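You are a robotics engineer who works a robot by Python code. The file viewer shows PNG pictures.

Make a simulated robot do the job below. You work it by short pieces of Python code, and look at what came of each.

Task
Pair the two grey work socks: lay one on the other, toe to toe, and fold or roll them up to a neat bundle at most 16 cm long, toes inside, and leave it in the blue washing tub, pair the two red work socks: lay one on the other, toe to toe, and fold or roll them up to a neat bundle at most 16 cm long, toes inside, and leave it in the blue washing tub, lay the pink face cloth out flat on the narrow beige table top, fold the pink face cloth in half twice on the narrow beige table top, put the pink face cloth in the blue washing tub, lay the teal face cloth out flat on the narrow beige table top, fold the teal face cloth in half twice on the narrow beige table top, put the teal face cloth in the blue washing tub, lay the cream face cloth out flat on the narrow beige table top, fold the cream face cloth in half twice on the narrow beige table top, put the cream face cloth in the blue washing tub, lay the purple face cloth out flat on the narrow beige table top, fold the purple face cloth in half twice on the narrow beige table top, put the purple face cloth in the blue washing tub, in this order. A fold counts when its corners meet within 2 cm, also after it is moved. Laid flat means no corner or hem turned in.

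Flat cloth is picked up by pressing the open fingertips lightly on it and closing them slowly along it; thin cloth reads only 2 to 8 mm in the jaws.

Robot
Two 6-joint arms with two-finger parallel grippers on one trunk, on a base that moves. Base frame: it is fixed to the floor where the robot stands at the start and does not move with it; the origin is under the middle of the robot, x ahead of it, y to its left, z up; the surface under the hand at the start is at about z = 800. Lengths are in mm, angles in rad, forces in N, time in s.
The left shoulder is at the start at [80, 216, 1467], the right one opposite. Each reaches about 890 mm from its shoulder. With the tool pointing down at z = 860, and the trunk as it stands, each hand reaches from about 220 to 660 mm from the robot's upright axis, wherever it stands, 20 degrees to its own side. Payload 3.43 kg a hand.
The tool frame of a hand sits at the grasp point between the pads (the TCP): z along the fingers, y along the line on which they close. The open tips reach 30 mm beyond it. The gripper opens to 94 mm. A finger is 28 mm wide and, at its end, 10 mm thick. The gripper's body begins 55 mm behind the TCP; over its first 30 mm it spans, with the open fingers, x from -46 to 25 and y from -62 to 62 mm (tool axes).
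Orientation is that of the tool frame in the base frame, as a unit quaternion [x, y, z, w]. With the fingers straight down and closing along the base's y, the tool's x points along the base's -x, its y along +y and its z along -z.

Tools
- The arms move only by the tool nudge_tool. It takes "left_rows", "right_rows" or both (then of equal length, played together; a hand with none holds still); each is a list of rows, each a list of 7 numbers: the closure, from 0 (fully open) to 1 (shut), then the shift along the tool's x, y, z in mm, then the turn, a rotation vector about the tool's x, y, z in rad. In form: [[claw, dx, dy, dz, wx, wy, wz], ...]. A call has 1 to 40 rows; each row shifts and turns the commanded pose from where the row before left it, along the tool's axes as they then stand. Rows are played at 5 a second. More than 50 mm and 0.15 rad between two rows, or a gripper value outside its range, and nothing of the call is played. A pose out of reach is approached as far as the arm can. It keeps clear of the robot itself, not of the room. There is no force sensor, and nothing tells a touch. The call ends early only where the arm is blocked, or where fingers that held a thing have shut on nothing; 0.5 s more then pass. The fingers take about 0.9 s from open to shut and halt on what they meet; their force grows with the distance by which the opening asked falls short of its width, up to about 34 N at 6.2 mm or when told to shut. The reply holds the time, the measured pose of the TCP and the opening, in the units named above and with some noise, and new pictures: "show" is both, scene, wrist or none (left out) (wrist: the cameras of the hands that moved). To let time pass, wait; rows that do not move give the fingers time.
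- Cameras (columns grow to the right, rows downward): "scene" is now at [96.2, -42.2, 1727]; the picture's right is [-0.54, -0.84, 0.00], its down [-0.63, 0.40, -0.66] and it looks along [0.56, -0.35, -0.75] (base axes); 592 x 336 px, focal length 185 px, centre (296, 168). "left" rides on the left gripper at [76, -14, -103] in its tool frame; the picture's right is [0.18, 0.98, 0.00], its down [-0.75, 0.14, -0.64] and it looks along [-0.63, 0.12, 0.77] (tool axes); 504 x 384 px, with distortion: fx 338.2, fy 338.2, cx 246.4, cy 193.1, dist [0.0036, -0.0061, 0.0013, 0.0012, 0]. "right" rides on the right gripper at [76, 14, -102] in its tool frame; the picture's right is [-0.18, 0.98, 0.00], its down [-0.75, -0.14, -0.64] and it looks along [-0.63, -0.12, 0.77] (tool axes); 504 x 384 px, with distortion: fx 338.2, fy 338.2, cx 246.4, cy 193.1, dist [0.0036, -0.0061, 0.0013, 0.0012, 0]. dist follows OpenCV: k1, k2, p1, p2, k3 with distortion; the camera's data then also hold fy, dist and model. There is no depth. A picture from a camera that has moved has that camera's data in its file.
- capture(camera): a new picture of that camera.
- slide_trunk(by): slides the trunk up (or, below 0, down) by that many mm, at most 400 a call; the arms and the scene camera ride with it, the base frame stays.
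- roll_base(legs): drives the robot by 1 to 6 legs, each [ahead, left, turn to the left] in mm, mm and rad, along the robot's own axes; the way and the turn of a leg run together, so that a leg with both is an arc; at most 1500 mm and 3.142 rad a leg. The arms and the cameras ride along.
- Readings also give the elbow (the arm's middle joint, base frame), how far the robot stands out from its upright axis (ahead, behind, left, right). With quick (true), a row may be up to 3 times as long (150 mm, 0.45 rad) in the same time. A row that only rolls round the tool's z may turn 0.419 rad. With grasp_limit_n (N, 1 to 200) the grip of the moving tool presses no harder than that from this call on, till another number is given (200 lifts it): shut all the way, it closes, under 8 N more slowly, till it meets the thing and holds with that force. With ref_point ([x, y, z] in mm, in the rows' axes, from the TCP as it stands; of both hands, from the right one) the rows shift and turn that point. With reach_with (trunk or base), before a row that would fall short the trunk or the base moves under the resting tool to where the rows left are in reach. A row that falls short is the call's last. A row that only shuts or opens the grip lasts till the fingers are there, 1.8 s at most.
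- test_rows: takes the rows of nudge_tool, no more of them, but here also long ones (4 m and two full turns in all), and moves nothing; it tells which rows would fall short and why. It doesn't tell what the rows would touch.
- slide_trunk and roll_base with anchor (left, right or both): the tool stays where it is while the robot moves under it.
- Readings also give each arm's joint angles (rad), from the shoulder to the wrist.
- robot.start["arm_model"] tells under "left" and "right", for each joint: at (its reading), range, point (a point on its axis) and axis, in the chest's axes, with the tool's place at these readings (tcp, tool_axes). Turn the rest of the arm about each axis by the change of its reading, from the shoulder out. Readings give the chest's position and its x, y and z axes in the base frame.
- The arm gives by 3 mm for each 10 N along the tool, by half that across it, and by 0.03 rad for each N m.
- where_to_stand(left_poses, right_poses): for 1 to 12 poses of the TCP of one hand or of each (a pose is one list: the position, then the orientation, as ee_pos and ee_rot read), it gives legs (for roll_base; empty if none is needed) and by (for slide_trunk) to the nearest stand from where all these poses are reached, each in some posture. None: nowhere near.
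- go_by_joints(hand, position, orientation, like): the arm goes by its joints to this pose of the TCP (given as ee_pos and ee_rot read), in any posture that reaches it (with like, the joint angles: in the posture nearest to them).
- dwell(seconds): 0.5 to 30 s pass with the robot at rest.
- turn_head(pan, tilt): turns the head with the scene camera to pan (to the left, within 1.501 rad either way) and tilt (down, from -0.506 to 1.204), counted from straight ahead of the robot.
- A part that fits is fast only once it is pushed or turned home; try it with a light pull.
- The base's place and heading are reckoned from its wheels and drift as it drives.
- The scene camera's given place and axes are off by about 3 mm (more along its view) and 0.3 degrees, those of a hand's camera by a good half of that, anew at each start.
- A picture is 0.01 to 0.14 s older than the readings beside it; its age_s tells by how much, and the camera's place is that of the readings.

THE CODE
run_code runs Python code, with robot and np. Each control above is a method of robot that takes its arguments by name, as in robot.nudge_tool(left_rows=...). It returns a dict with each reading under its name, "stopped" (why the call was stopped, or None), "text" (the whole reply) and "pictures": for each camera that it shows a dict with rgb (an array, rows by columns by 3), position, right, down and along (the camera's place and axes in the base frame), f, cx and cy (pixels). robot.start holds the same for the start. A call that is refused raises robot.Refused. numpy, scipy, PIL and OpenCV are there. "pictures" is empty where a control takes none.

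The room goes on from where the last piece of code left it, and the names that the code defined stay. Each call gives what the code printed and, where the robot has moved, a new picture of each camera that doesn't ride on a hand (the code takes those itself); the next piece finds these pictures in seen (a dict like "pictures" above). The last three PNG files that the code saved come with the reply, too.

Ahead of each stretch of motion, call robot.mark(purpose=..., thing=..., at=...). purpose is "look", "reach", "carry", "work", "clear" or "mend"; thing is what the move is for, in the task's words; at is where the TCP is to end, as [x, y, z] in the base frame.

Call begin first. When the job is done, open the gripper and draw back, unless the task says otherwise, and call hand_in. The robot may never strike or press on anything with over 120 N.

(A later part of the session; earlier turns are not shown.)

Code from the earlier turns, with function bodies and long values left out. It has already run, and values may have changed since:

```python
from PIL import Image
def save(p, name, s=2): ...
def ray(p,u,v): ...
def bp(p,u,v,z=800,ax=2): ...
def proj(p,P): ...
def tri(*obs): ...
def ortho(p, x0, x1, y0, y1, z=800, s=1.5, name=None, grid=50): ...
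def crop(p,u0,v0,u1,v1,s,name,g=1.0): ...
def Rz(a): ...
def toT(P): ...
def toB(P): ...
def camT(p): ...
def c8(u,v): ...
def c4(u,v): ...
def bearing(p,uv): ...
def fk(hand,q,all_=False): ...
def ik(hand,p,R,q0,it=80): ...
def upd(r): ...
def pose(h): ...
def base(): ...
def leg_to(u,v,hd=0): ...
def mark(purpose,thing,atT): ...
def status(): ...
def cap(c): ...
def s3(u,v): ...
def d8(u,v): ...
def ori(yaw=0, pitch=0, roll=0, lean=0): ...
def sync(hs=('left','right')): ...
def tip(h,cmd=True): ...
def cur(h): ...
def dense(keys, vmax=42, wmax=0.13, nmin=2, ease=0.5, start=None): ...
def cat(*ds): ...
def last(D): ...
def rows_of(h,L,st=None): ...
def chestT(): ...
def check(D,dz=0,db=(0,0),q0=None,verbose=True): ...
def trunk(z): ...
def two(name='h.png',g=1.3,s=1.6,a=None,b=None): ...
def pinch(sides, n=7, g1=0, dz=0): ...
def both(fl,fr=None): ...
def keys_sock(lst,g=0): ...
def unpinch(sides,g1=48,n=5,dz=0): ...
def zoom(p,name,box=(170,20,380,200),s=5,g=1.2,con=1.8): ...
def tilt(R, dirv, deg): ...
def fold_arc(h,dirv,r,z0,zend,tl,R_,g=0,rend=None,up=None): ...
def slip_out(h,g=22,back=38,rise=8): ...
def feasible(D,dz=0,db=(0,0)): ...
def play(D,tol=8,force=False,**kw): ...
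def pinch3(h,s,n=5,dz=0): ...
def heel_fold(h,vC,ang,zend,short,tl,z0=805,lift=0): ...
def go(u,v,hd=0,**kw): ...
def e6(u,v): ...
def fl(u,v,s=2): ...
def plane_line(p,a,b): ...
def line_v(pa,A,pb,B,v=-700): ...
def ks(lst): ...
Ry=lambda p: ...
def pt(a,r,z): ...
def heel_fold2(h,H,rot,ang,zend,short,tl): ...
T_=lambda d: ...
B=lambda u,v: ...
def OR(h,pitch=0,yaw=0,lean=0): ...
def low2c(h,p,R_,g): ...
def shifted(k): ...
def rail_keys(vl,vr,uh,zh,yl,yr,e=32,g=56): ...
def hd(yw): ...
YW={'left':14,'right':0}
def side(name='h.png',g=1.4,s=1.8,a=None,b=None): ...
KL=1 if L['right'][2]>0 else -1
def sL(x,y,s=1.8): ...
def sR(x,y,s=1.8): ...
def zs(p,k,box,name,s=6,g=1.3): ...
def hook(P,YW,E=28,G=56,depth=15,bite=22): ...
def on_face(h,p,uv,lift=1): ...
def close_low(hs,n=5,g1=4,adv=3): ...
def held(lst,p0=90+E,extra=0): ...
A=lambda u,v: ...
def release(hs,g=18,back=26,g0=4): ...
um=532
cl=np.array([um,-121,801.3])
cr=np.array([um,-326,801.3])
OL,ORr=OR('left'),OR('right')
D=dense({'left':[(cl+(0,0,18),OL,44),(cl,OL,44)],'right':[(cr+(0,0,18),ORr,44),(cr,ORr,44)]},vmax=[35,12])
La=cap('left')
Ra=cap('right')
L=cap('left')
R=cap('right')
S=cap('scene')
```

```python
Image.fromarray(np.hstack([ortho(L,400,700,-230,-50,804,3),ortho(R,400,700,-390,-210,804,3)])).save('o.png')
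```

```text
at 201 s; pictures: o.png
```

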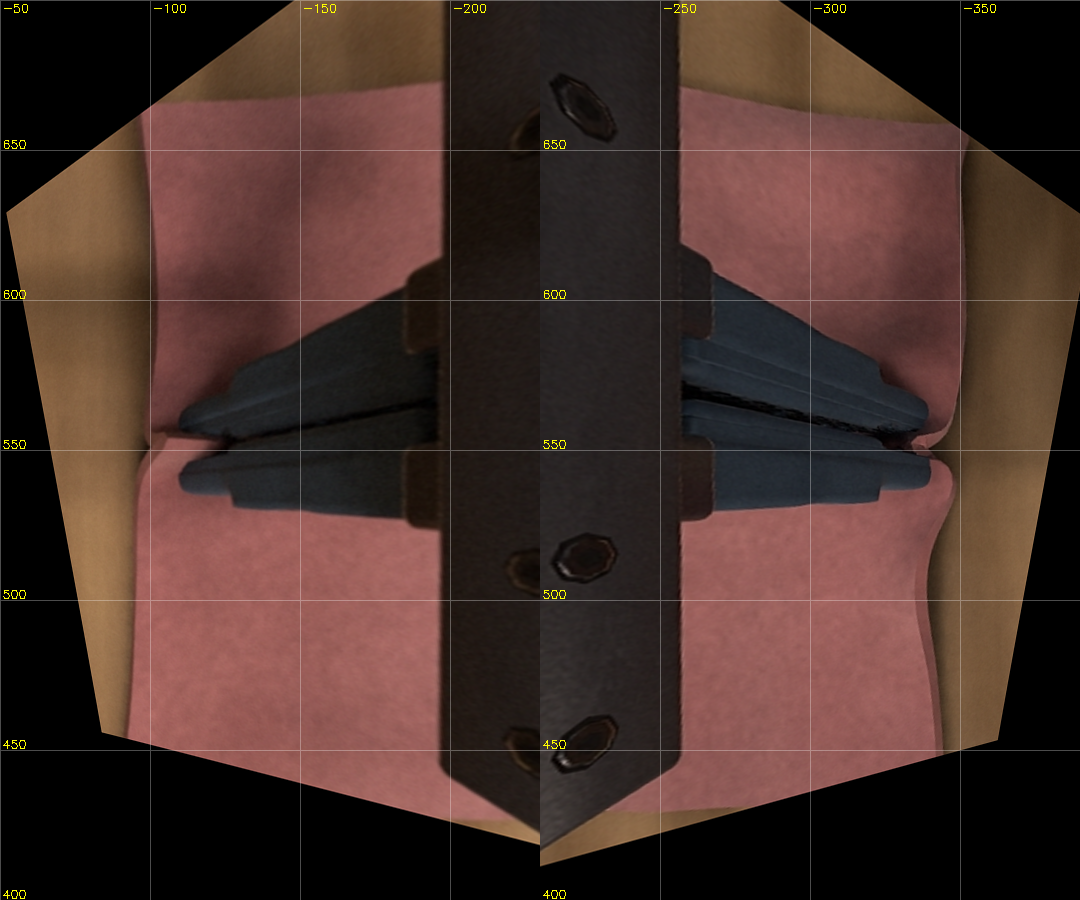

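```python
tl_,tr_=tip('left'),tip('right')
def pair(lst,extra=2):
    return {'left':[(np.array([u,tl_[1]+extra/2,z]),OR('left',pt),0) for u,z,pt in lst],'right':[(np.array([u,tr_[1]-extra/2,z]),OR('right',pt),0) for u,z,pt in lst]}
mark('work','pink face cloth',(440,-325,840))
D=dense(pair([(556,850,3),(585,920,10),(600,948,14)]),vmax=28);check(D);play(D)
L=cap('left');R=cap('right');S=cap('scene');side();crop(S,250,150,360,260,8,'c.png',1.3)
```

```text
left 7 rows; ik err max 0.0 @ 1 clear (97, 'table', 20) @ 0 dq 0.09 
  qmin [-0.32  0.28  0.    1.38 -0.08 -1.82 -1.28] qmax [-0.31  0.34  0.    1.71 -0.   -1.66 -1.26]
right 7 rows; ik err max 0.0 @ 1 clear (97, 'table', 24) @ 0 dq 0.09 
  qmin [-0.19  0.24  0.    1.44 -0.05 -1.83 -1.4 ] qmax [-0.19  0.3   0.    1.77 -0.   -1.68 -1.38]
left tip [ 600.8 -120.7  949.1] err [ 0.7 -0.9  1.1] 0.006 gap 6.1 t 203.0
right tip [ 600.1 -326.4  948.3] err [0.3 0.4 0.4] 0.011 gap 6.5 t 203.0
at 203 s; pictures: scene, h.png, c.png
```

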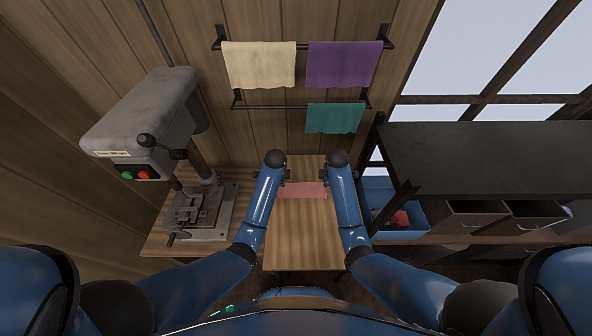

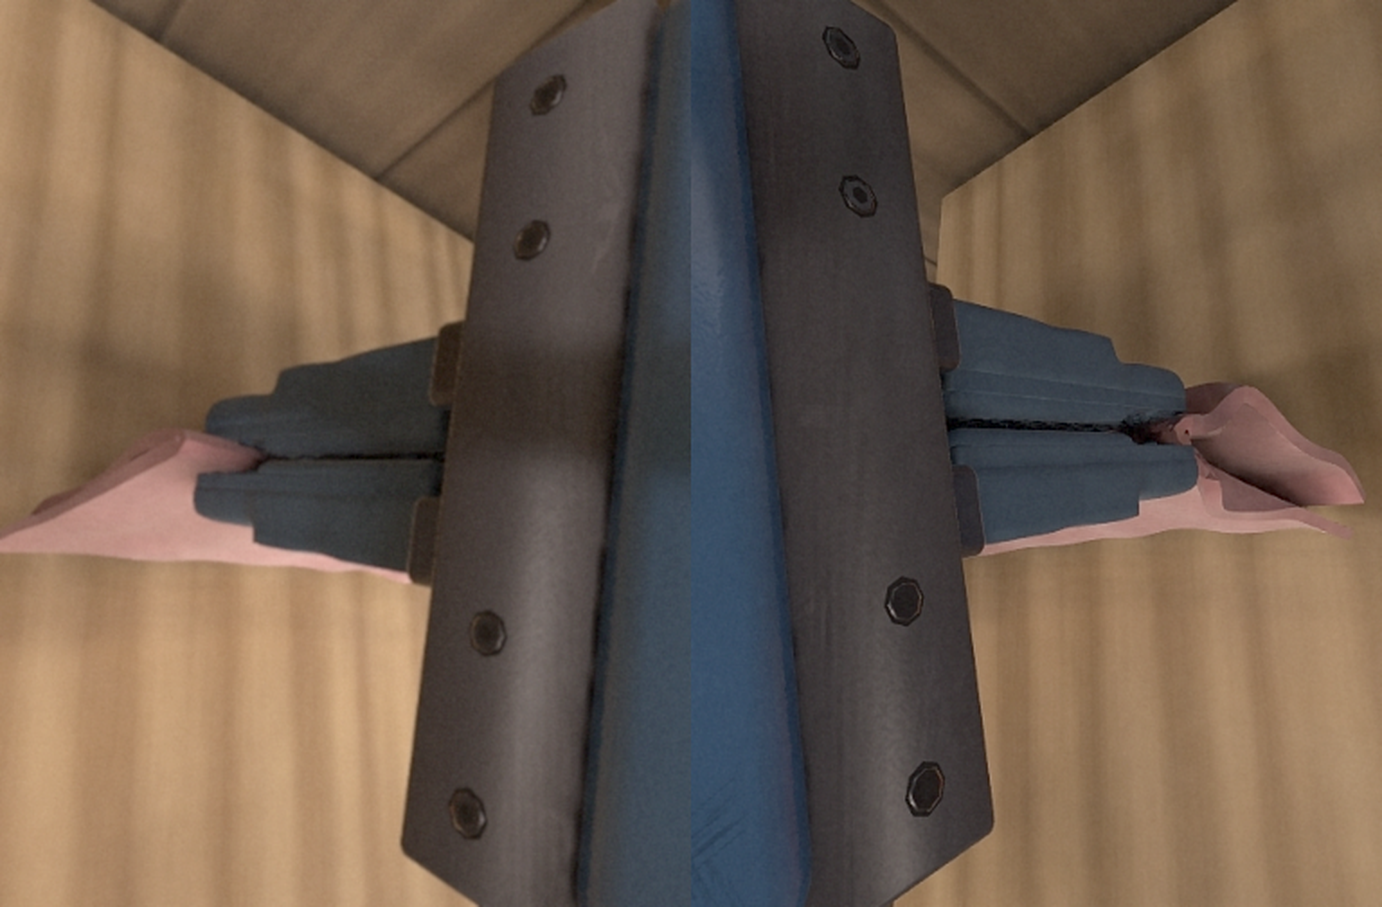

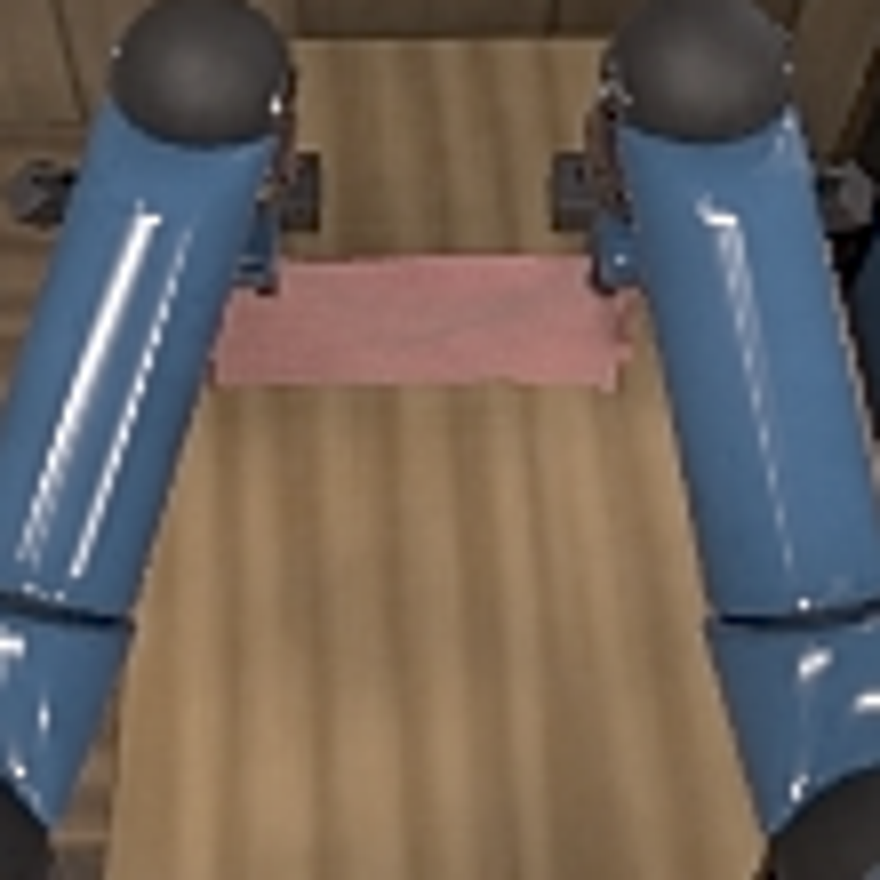

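```python
D=dense(pair([(590,924,17),(562,908,24),(505,858,35),(468,826,41),(450,814,42)]),vmax=[20,22,28,24,14]);check(D);play(D)
L=cap('left');R=cap('right');S=cap('scene');side();ortho(S,380,660,-420,-20,808,2.4,'o.png')
```

```text
left 11 rows; ik err max 0.0 @ 7 clear (34, 'table', 26) @ 10 dq 0.12 
  qmin [-0.67 -0.34  0.    1.72 -0.52 -1.79 -1.28] qmax [-0.32  0.31  0.    1.93 -0.08 -0.99 -0.74]
right 11 rows; ik err max 0.0 @ 7 clear (34, 'table', 30) @ 10 dq 0.14 
  qmin [-0.43 -0.43  0.    1.78 -0.38 -1.8  -1.39] qmax [-0.19  0.27  0.    1.99 -0.05 -0.86 -0.98]
left tip [ 450.5 -119.8  814.6] err [0.4 0.1 0.5] 0.009 gap 6.1 t 207.1
right tip [ 449.7 -326.7  814.9] err [-0.3  0.1  0.9] 0.007 gap 6.5 t 207.1
at 207 s; pictures: scene, h.png, o.png
```

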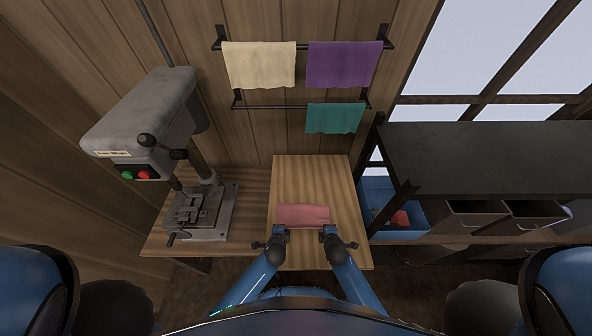

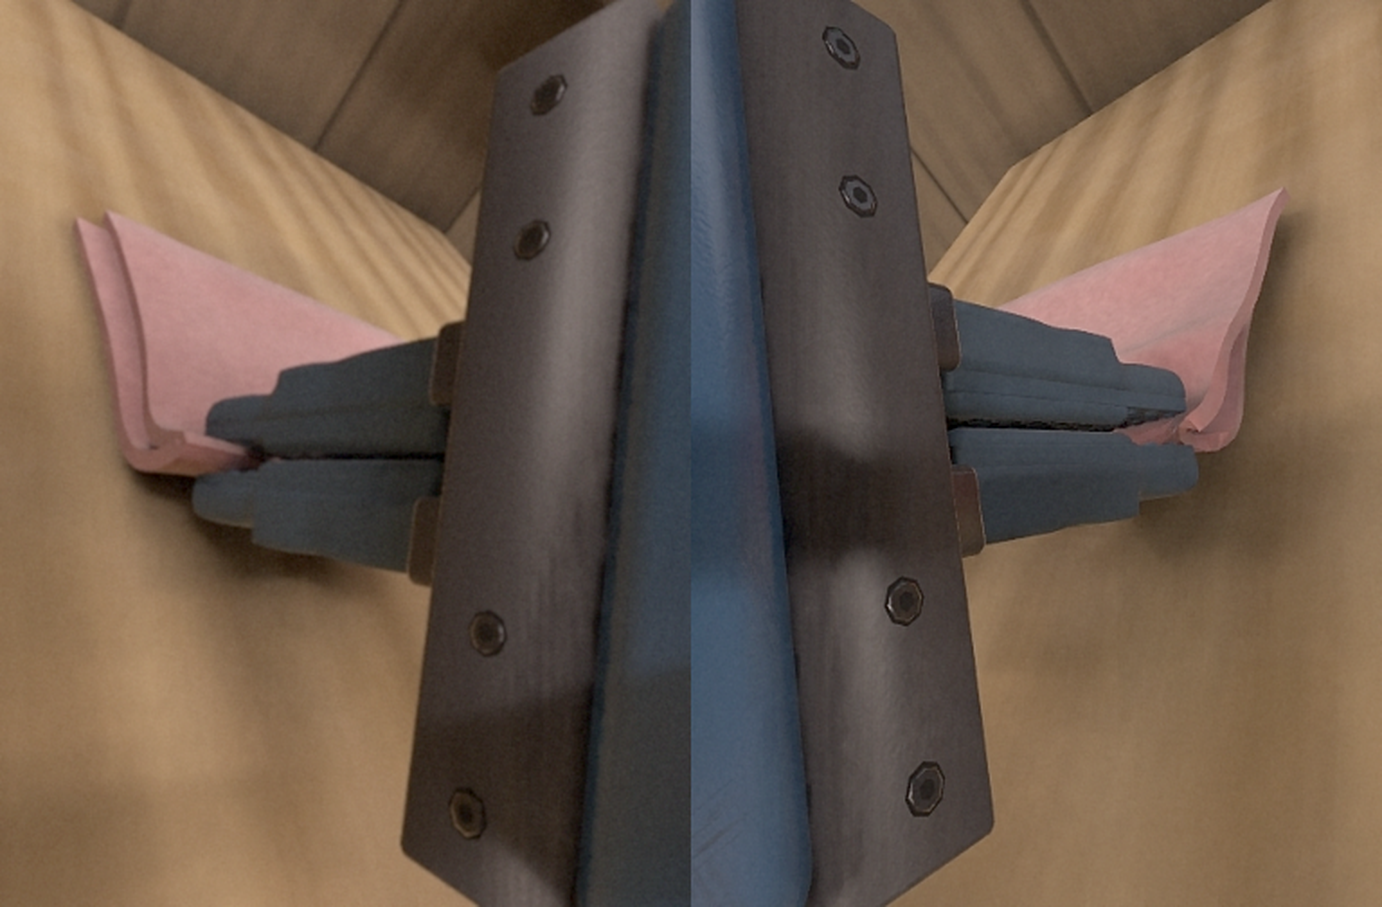

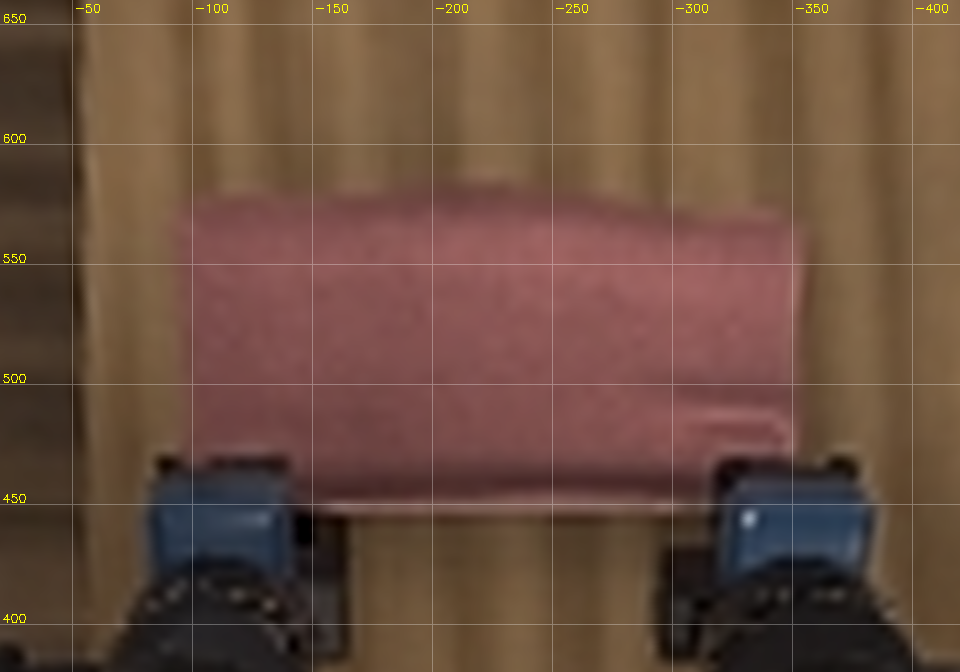

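```python
mark('clear','pink face cloth',(490,-222,930))
D=release(YW,g=22,back=30,g0=6)
WATCH=(np.array([500,-15,890.]),OR('left',10),40)
D=cat(D,dense({'left':[((425,-85,865),OR('left',30),30),WATCH],'right':[((420,-300,870),ori(pitch=28,roll=60),36),((480,-222,900),ori(pitch=4),60)]},start=last(D),vmax=38))
check(D);play(D);L=cap('left');R=cap('right');S=cap('scene')
Image.fromarray(np.vstack([ortho(R,410,620,-390,-50,808,3),ortho(L,410,620,-390,-50,808,3)])).save('o.png')
```

```text
left 20 rows; ik err max 0.0 @ 0 clear (36, 'table', 20) @ 0 dq 0.09 
  qmin [-0.73 -0.4   0.    1.88 -0.54 -1.81 -1.47] qmax [-0.11  0.02  0.    2.17 -0.02 -0.99 -0.69]
right 20 rows; ik err max 0.0 @ 2 clear (36, 'table', 24) @ 0 dq 0.13 
  qmin [-0.52 -0.49  0.    1.84 -0.41 -1.93 -1.01] qmax [-0.42  0.16  0.    2.17 -0.04 -0.87  0.48]
left tip [500.5 -15.4 891.6] err [ 0.5 -0.4  1.6] 0.007 gap 38.9 t 211.5
right tip [ 479.5 -221.4  900.7] err [-0.5  0.7  0.7] 0.007 gap 59.8 t 211.5
at 211 s; pictures: scene, o.png
```

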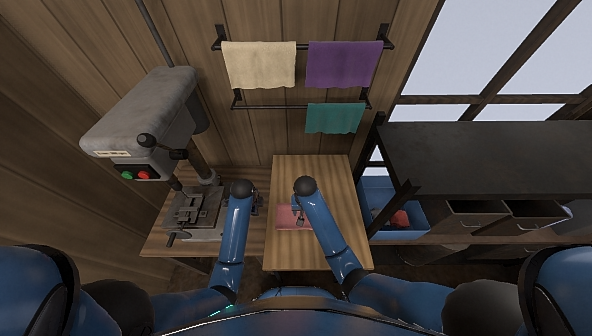

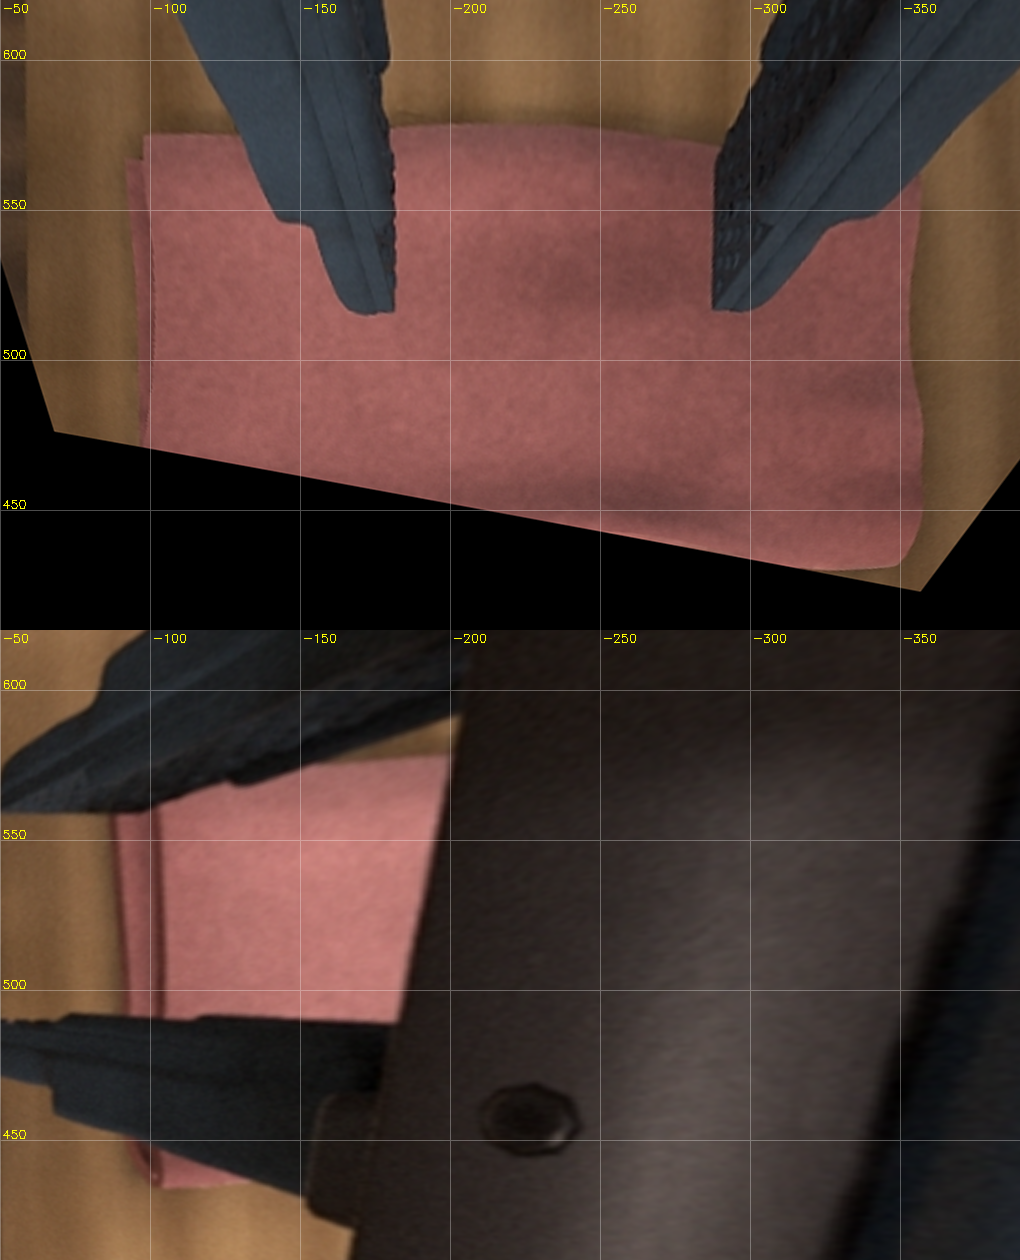

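```python
R2=ori(roll=-2);c2=np.array([510,-226.5,803.3])
mark('reach','pink face cloth',c2+[0,0,30])
D=dense({'right':[(c2+(-2,0,22),R2,66),(c2,R2,66)]},vmax=[35,12]);play(D)
Ra=cap('right')
play(pinch({'right':-1},n=8,dz=.3))
R=cap('right');L=cap('left');S=cap('scene');two(a=Ra,b=R)
Image.fromarray(np.vstack([ortho(R,410,620,-390,-50,808,3),ortho(S,410,620,-390,-50,808,3)])).save('o.png')
```

```text
right tip [ 509.3 -225.8  806.7] err [-0.7  0.6  3.4] 0.008 gap 65.9 t 213.0
right tip [ 509.4 -254.2  807.1] err [0.5 2.7 3.5] 0.007 gap 8.6 t 214.8
at 215 s; pictures: scene, h.png, o.png
```

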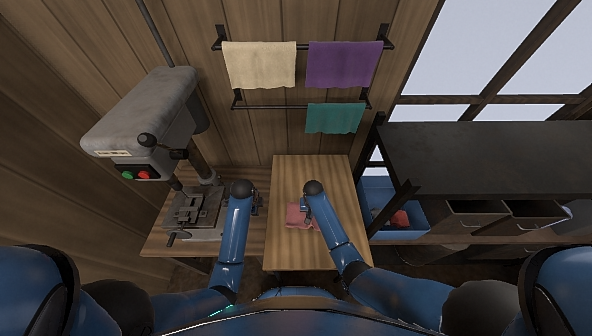

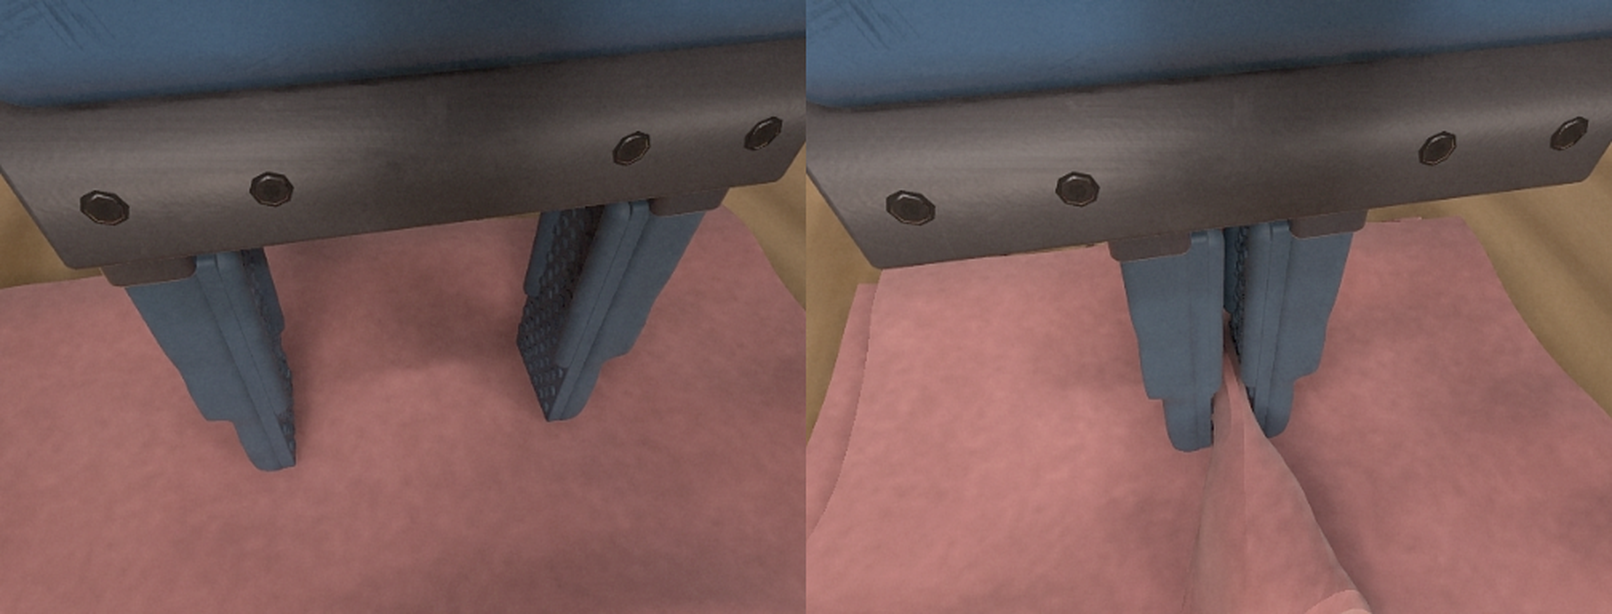

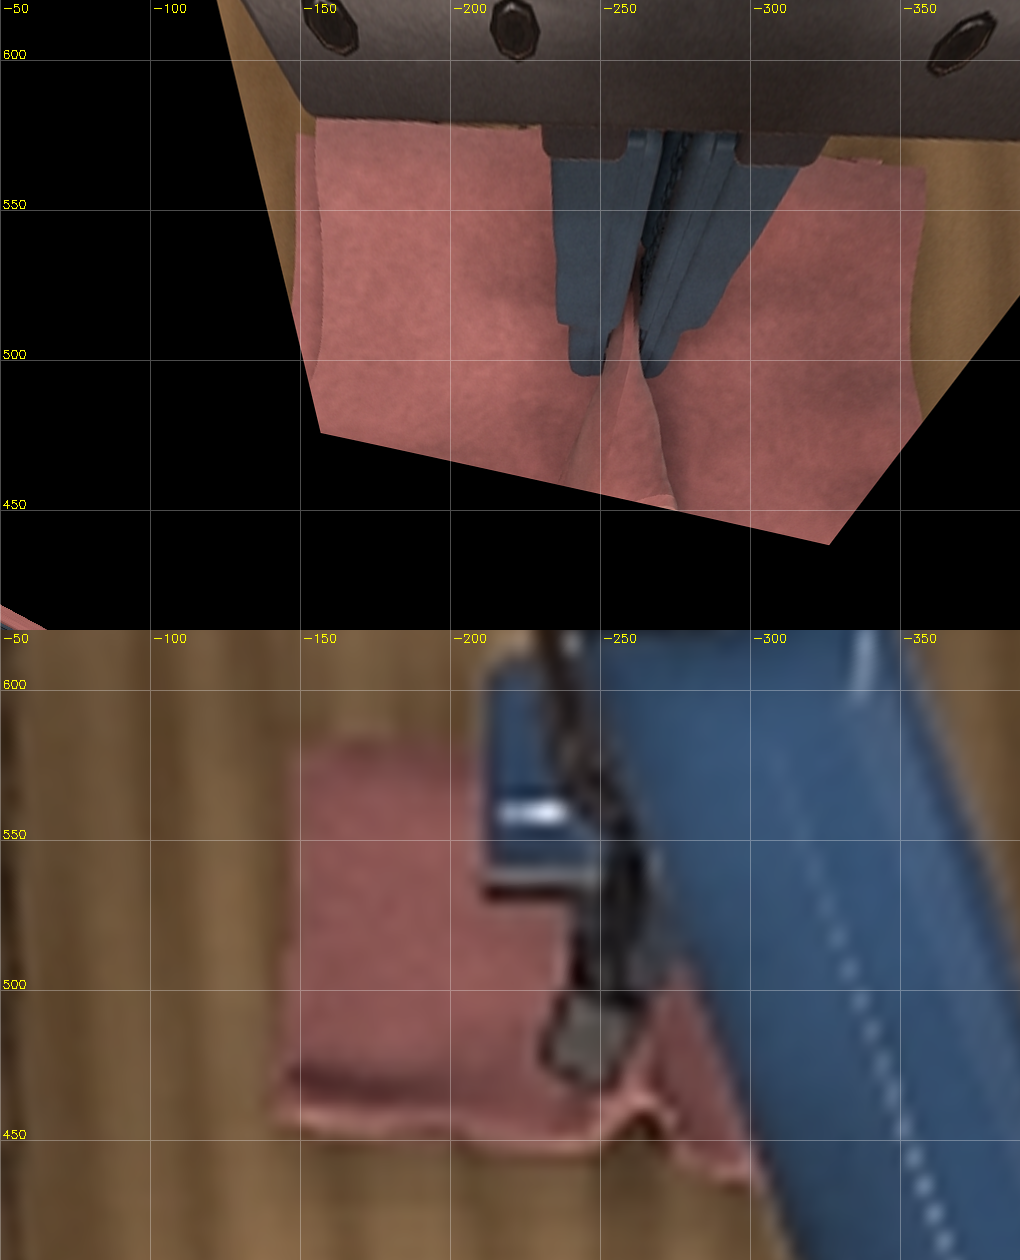

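```python
t0=tip('right')
mark('work','pink face cloth',(448,-215,840))
K=[(t0+(2,2,60),ori(roll=-2,pitch=2),0),(t0+(12,8,128),ori(roll=0,pitch=9),0),((560,-230,950),ori(roll=45,pitch=12),0),((595,-215,948),OR('right',12),0)]
D=dense({'right':K},vmax=28,wmax=.14);check(D);play(D)
R=cap('right');L=cap('left');S=cap('scene');side();crop(S,250,150,360,260,8,'c.png',1.3)
```

```text
right 21 rows; ik err max 0.0 @ 18 clear (98, 'table', 30) @ 0 dq 0.14 
  qmin [-0.42  0.19  0.    1.52 -0.09 -1.93 -1.18] qmax [-0.37  0.4   0.    1.87  0.   -1.71  0.41]
right tip [ 594.6 -213.9  948.3] err [-0.5  1.2  0.3] 0.003 gap 8.3 t 219.4
at 220 s; pictures: scene, h.png, c.png
```

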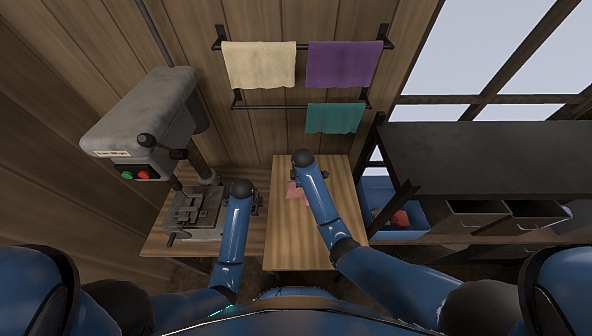

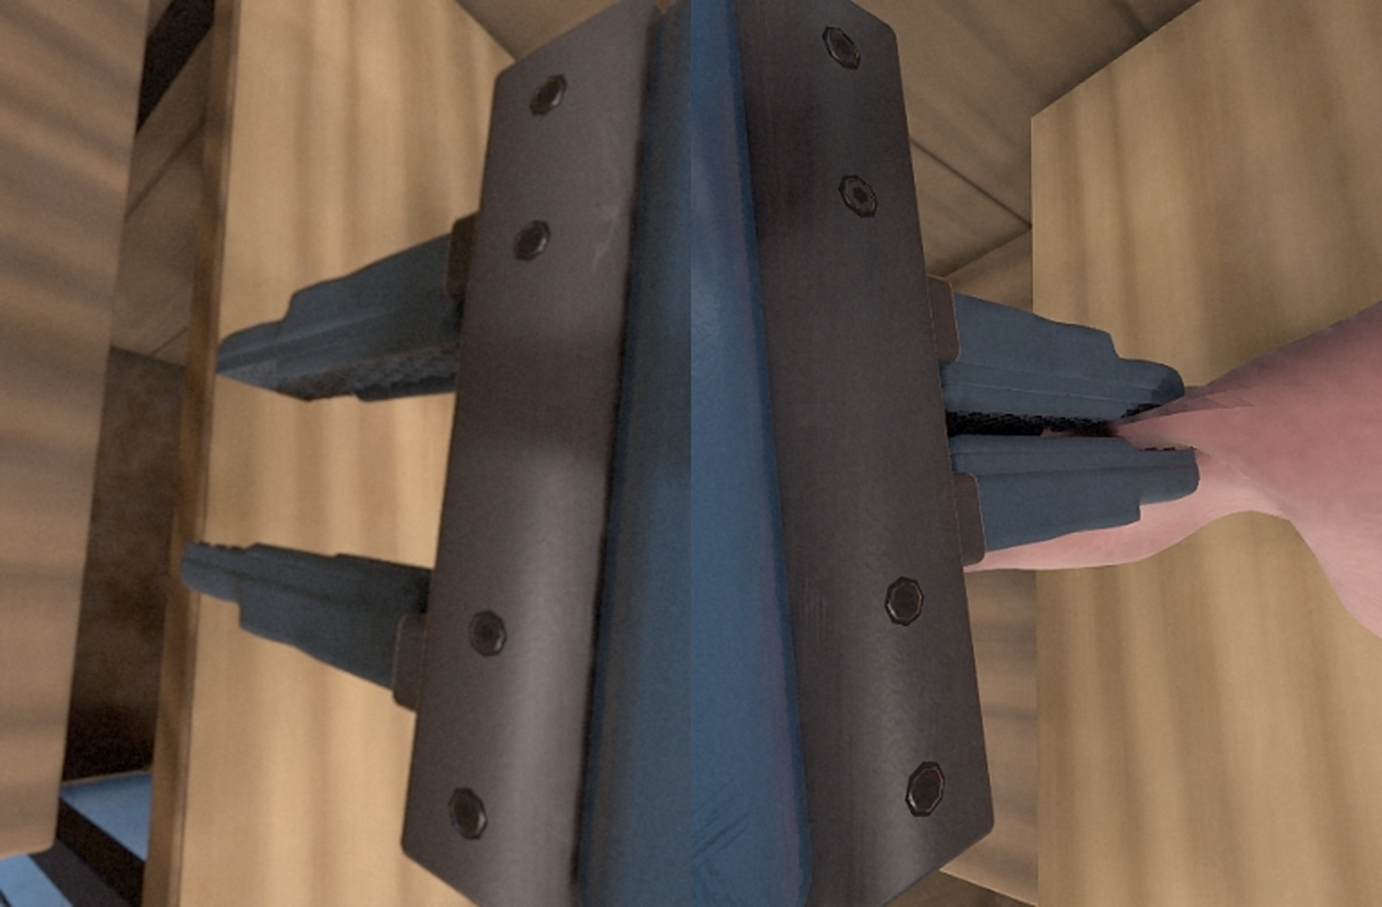

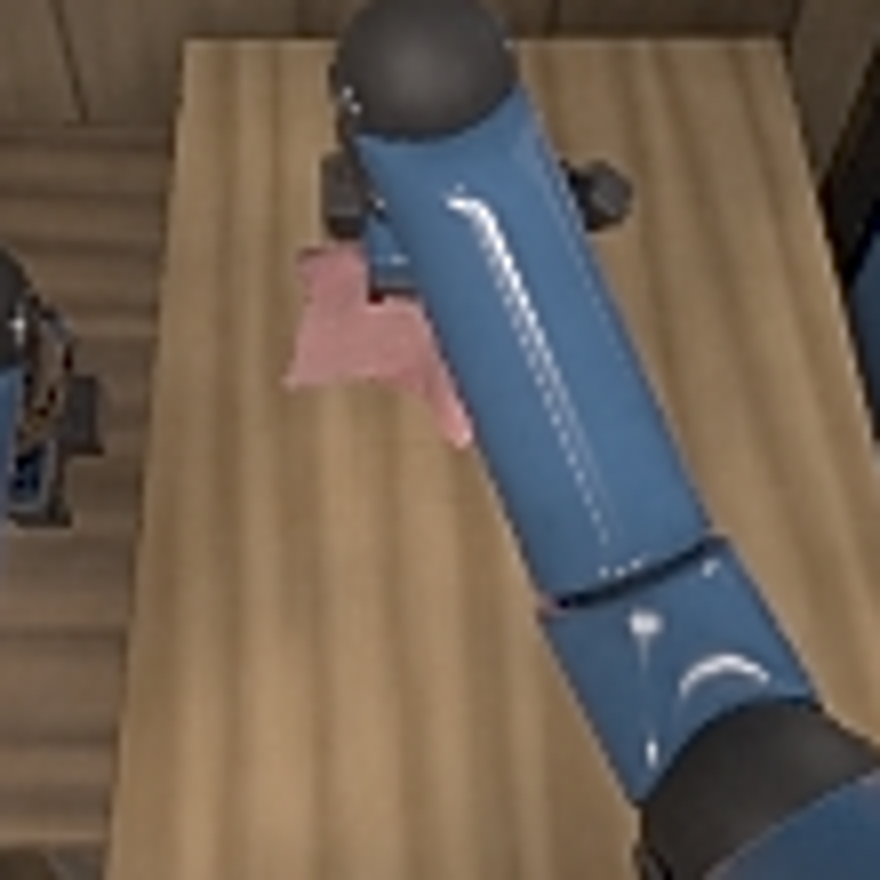

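```python
A=lambda u,v:(250+(u+.5)/8-.5,150+(v+.5)/8-.5)
t=tip('right')
for nm,q in(('flare',(462,445)),('corner',(285,386)),('ridge end',(300,255))):
    print(nm,[(bp(S,*A(*q),z).round().tolist(),round(np.linalg.norm(bp(S,*A(*q),z)-t))) for z in (805,825,845,865,930)])
```

```text
flare [([566.0, -251.0, 805.0], 150), ([556.0, -250.0, 825.0], 134), ([545.0, -248.0, 845.0], 119), ([535.0, -247.0, 865.0], 107), ([502.0, -243.0, 930.0], 99)]
corner [([607.0, -139.0, 805.0], 162), ([596.0, -140.0, 825.0], 144), ([585.0, -142.0, 845.0], 127), ([574.0, -143.0, 865.0], 112), ([538.0, -147.0, 930.0], 91)]
ridge end [([709.0, -145.0, 805.0], 195), ([695.0, -147.0, 825.0], 173), ([682.0, -148.0, 845.0], 150), ([668.0, -149.0, 865.0], 129), ([624.0, -153.0, 930.0], 71)]
at 220 s; pictures: none, as the robot has not moved
```

```python
v_=-215
K=[((u,v_,z),OR('right',pt),0) for u,z,pt in((582,924,15),(545,914,20),(505,898,26),(455,852,36),(425,826,41),(410,817,42))]
D=dense({'right':K},vmax=[20,24,26,28,24,14]);check(D);play(D)
R=cap('right');L=cap('left');S=cap('scene');side();ortho(S,350,600,-350,-80,812,3.5,'o.png')
```

```text
right 12 rows; ik err max 0.0 @ 8 clear (37, 'table', 30) @ 11 dq 0.12 
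  qmin [-0.95 -0.31  0.    1.64 -0.64 -1.8  -1.17] qmax [-0.43  0.37  0.    1.96 -0.1  -1.16 -0.48]
right tip [ 410.  -214.7  818.5] err [-0.   0.1  1.5] 0.005 gap 8.3 t 223.1
at 223 s; pictures: scene, h.png, o.png
```

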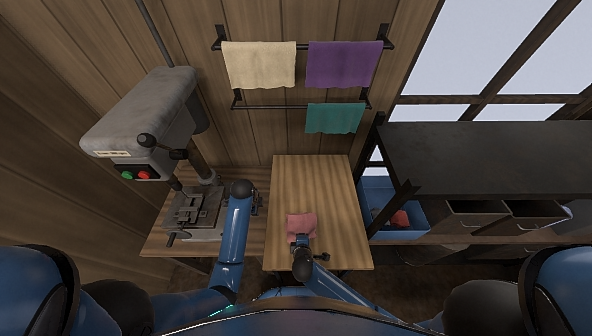

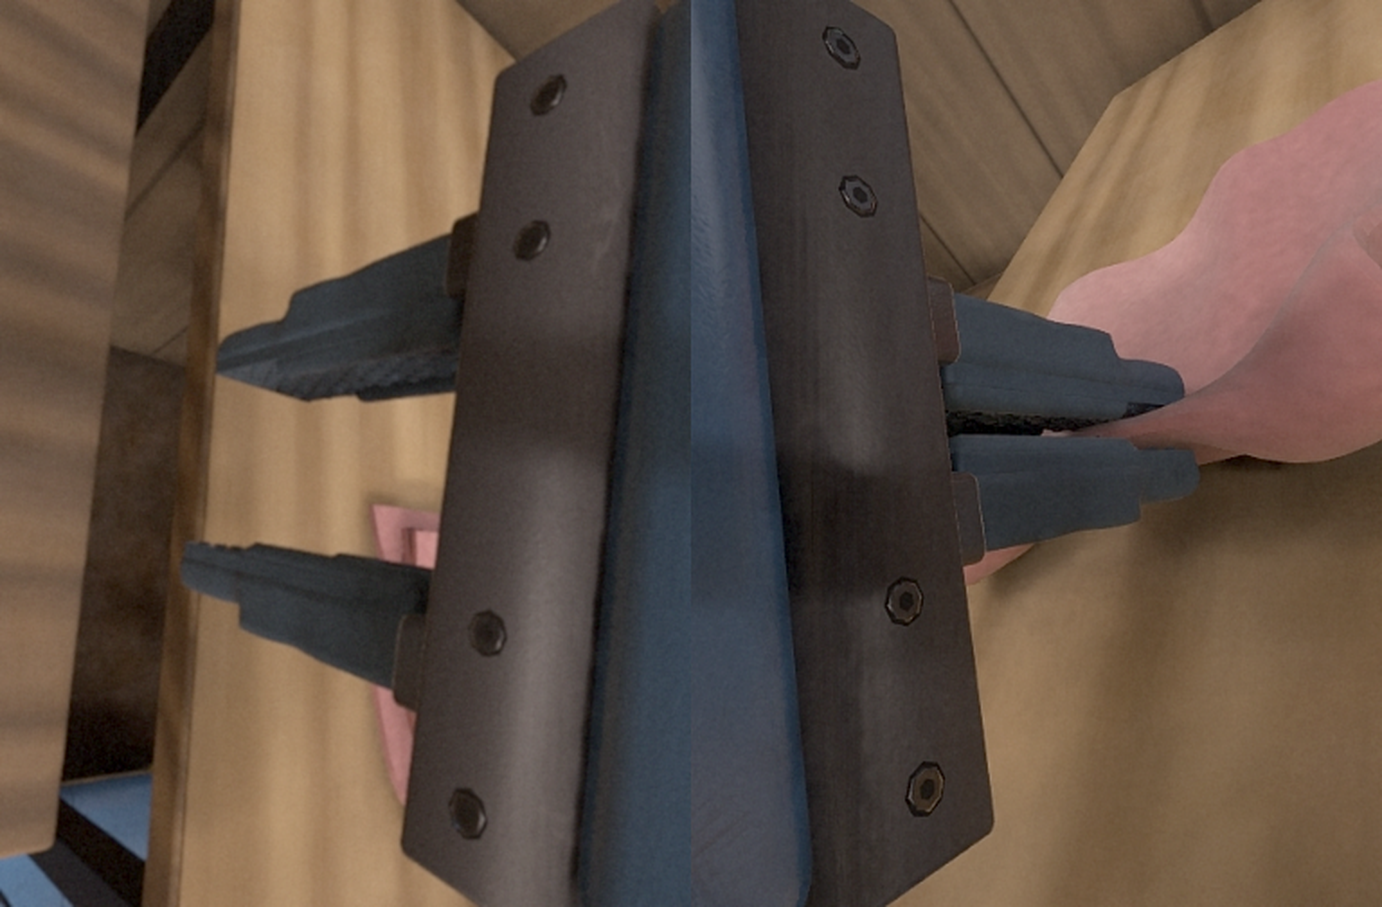

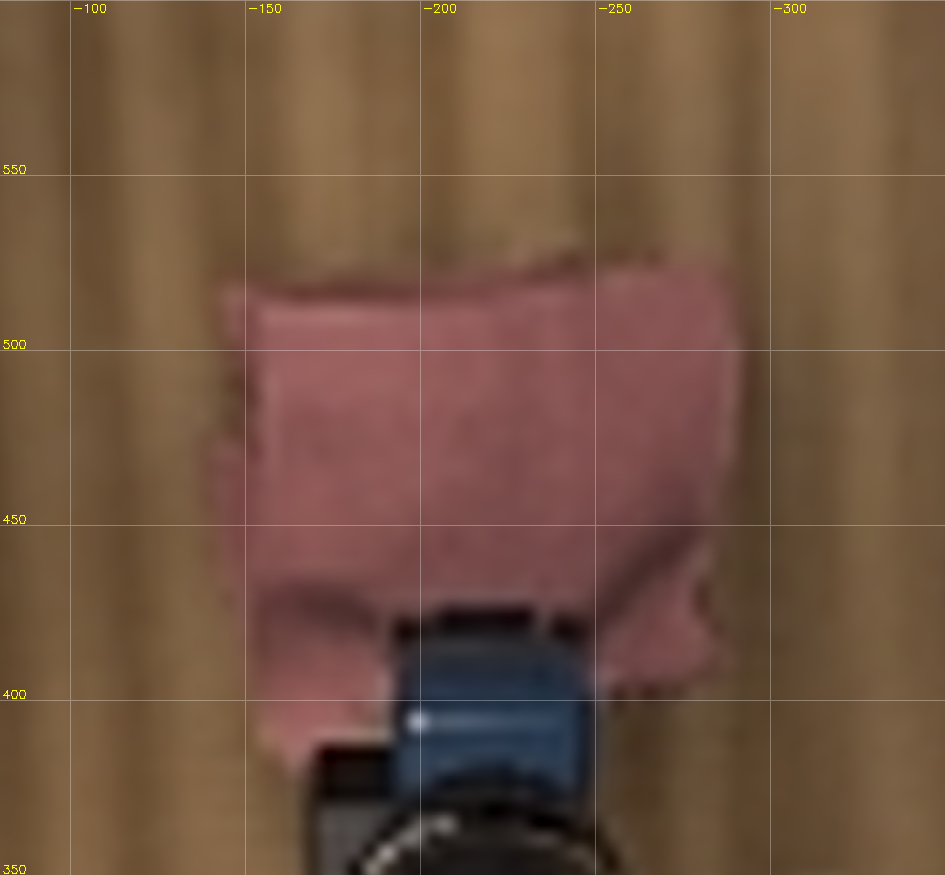

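```python
zs(L,KL,(190,260,260,460),'z.png',7,1.0)
for nm,q,z in(('bottom',(372,505),805),('upper',(405,529),815),('upper2',(416,529),818)): print(nm,bp(L,*sL(*q),z).round())
```

```text
bottom [ 517. -140.  805.]
upper [ 506. -153.  815.]
upper2 [ 506. -157.  818.]
at 223 s; pictures: z.png
```

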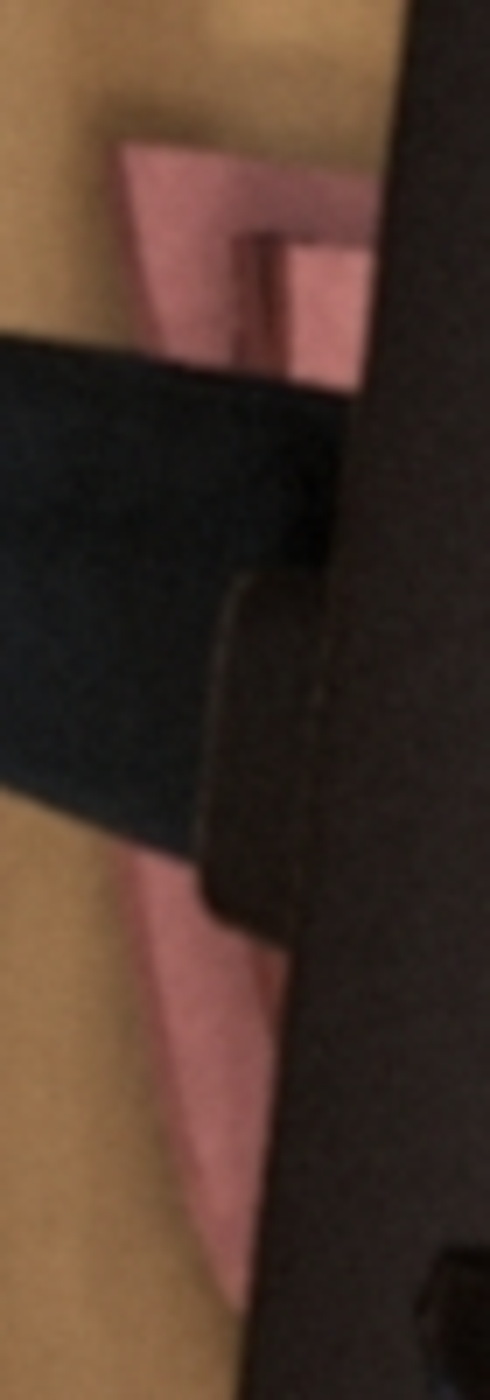

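```python
mark('clear','pink face cloth',(400,-215,900))
D=release(['right'],g=26,back=34,g0=8)
D=cat(D,dense({'right':[((385,-218,880),OR('right',22),44)]},start=last(D),vmax=30))
n=len(D['right'])
WATCH=(np.array([505,-85,840.]),OR('left',0,lean=-30),70)
D['left']=dense({'left':[WATCH]},nmin=n)['left'];print(n,len(D['left']))
check(D);play(D);R=cap('right');L=cap('left');S=cap('scene');side();ortho(S,350,600,-350,-80,812,3.5,'o.png')
```

```text
9 9
right 9 rows; ik err max 0.0 @ 7 clear (40, 'table', 30) @ 0 dq 0.15 
  qmin [-1.05 -0.36  0.    1.87 -0.66 -1.63 -0.82] qmax [-0.81 -0.23  0.    2.13 -0.27 -1.16 -0.42]
left 9 rows; ik err max 0.0 @ 7 clear (56, 'drilltab', 32) @ 2 dq 0.07 
  qmin [-0.1   0.02  0.    1.62  0.02 -1.81 -1.52] qmax [ 0.03  0.1   0.    1.95  0.53 -1.71 -1.47]
right tip [ 384.7 -217.7  881. ] err [-0.3  0.1  1. ] 0.007 gap 44.3 t 225.8
left tip [505.4 -84.6 840.8] err [0.3 0.5 0.8] 0.008 gap 70.9 t 225.8
at 226 s; pictures: scene, h.png, o.png
```

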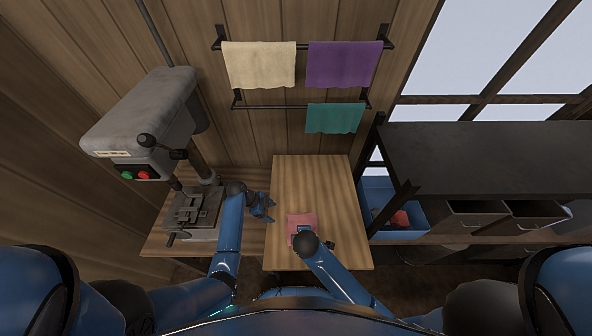

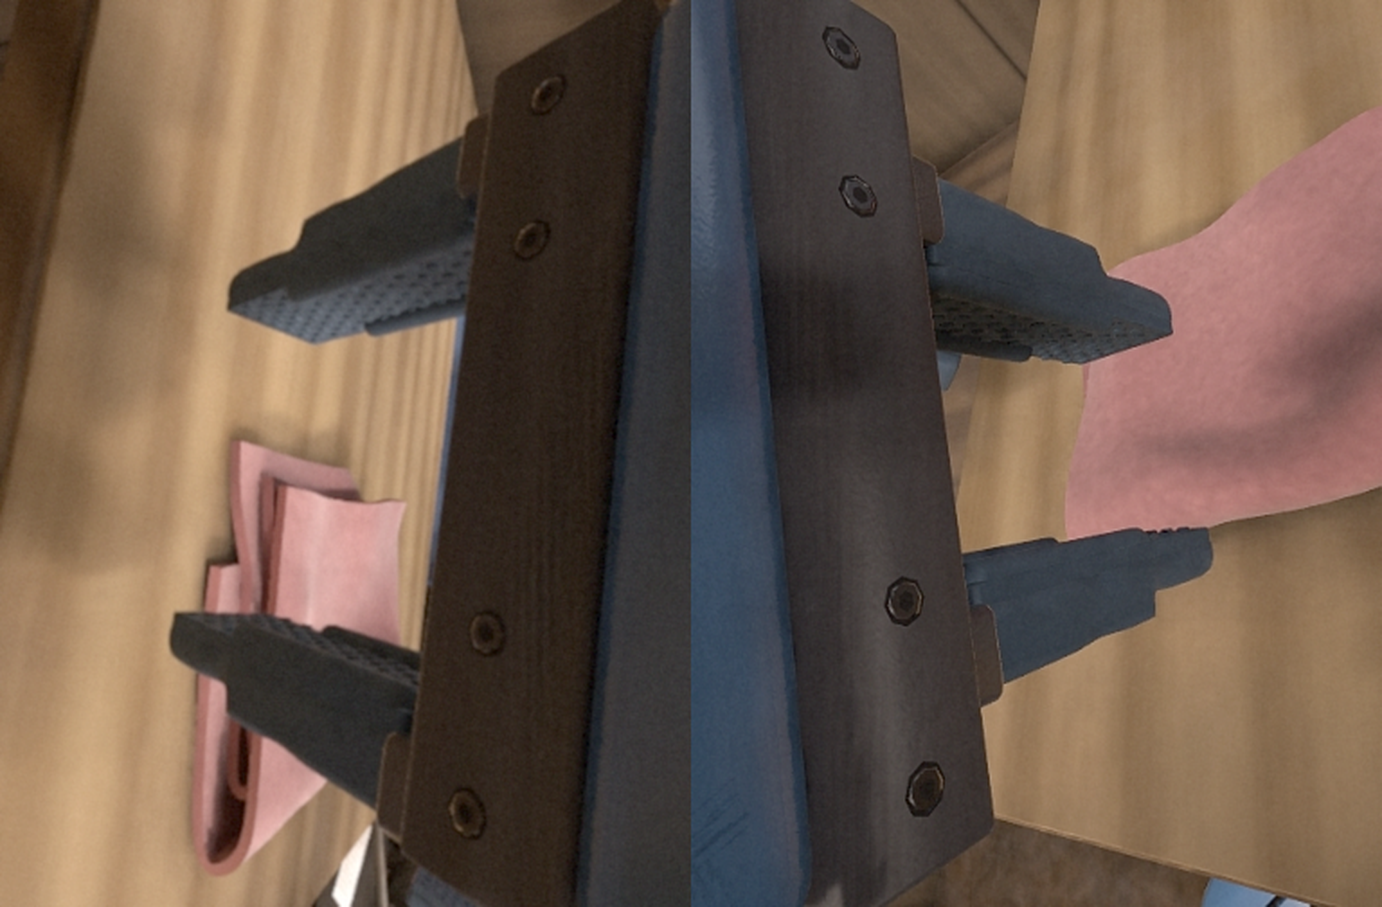

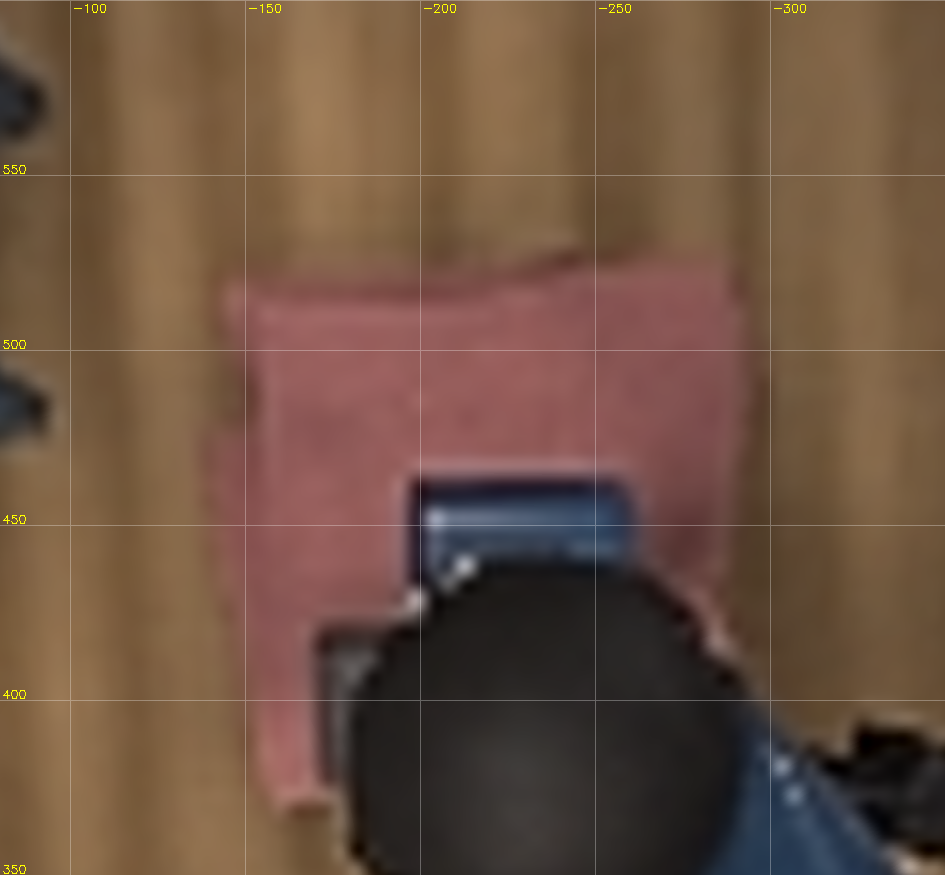

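```python
zs(L,KL,(90,230,240,500),'z.png',5,1.2)
for nm,q,z in(('TL',(210,565),804),('BL',(241,441),808),('BR',(274,478),812),('TR',(287,488),817),('inner loop',(240,802),810),('outer loop',(216,876),810)): print(nm,bp(L,*sL(*q),z).round())
```

```text
TL [ 474. -137.  804.]
BL [ 519. -138.  808.]
BR [ 509. -160.  812.]
TR [ 506. -162.  817.]
inner loop [ 385. -175.  810.]
outer loop [ 363. -164.  810.]
at 226 s; pictures: z.png
```

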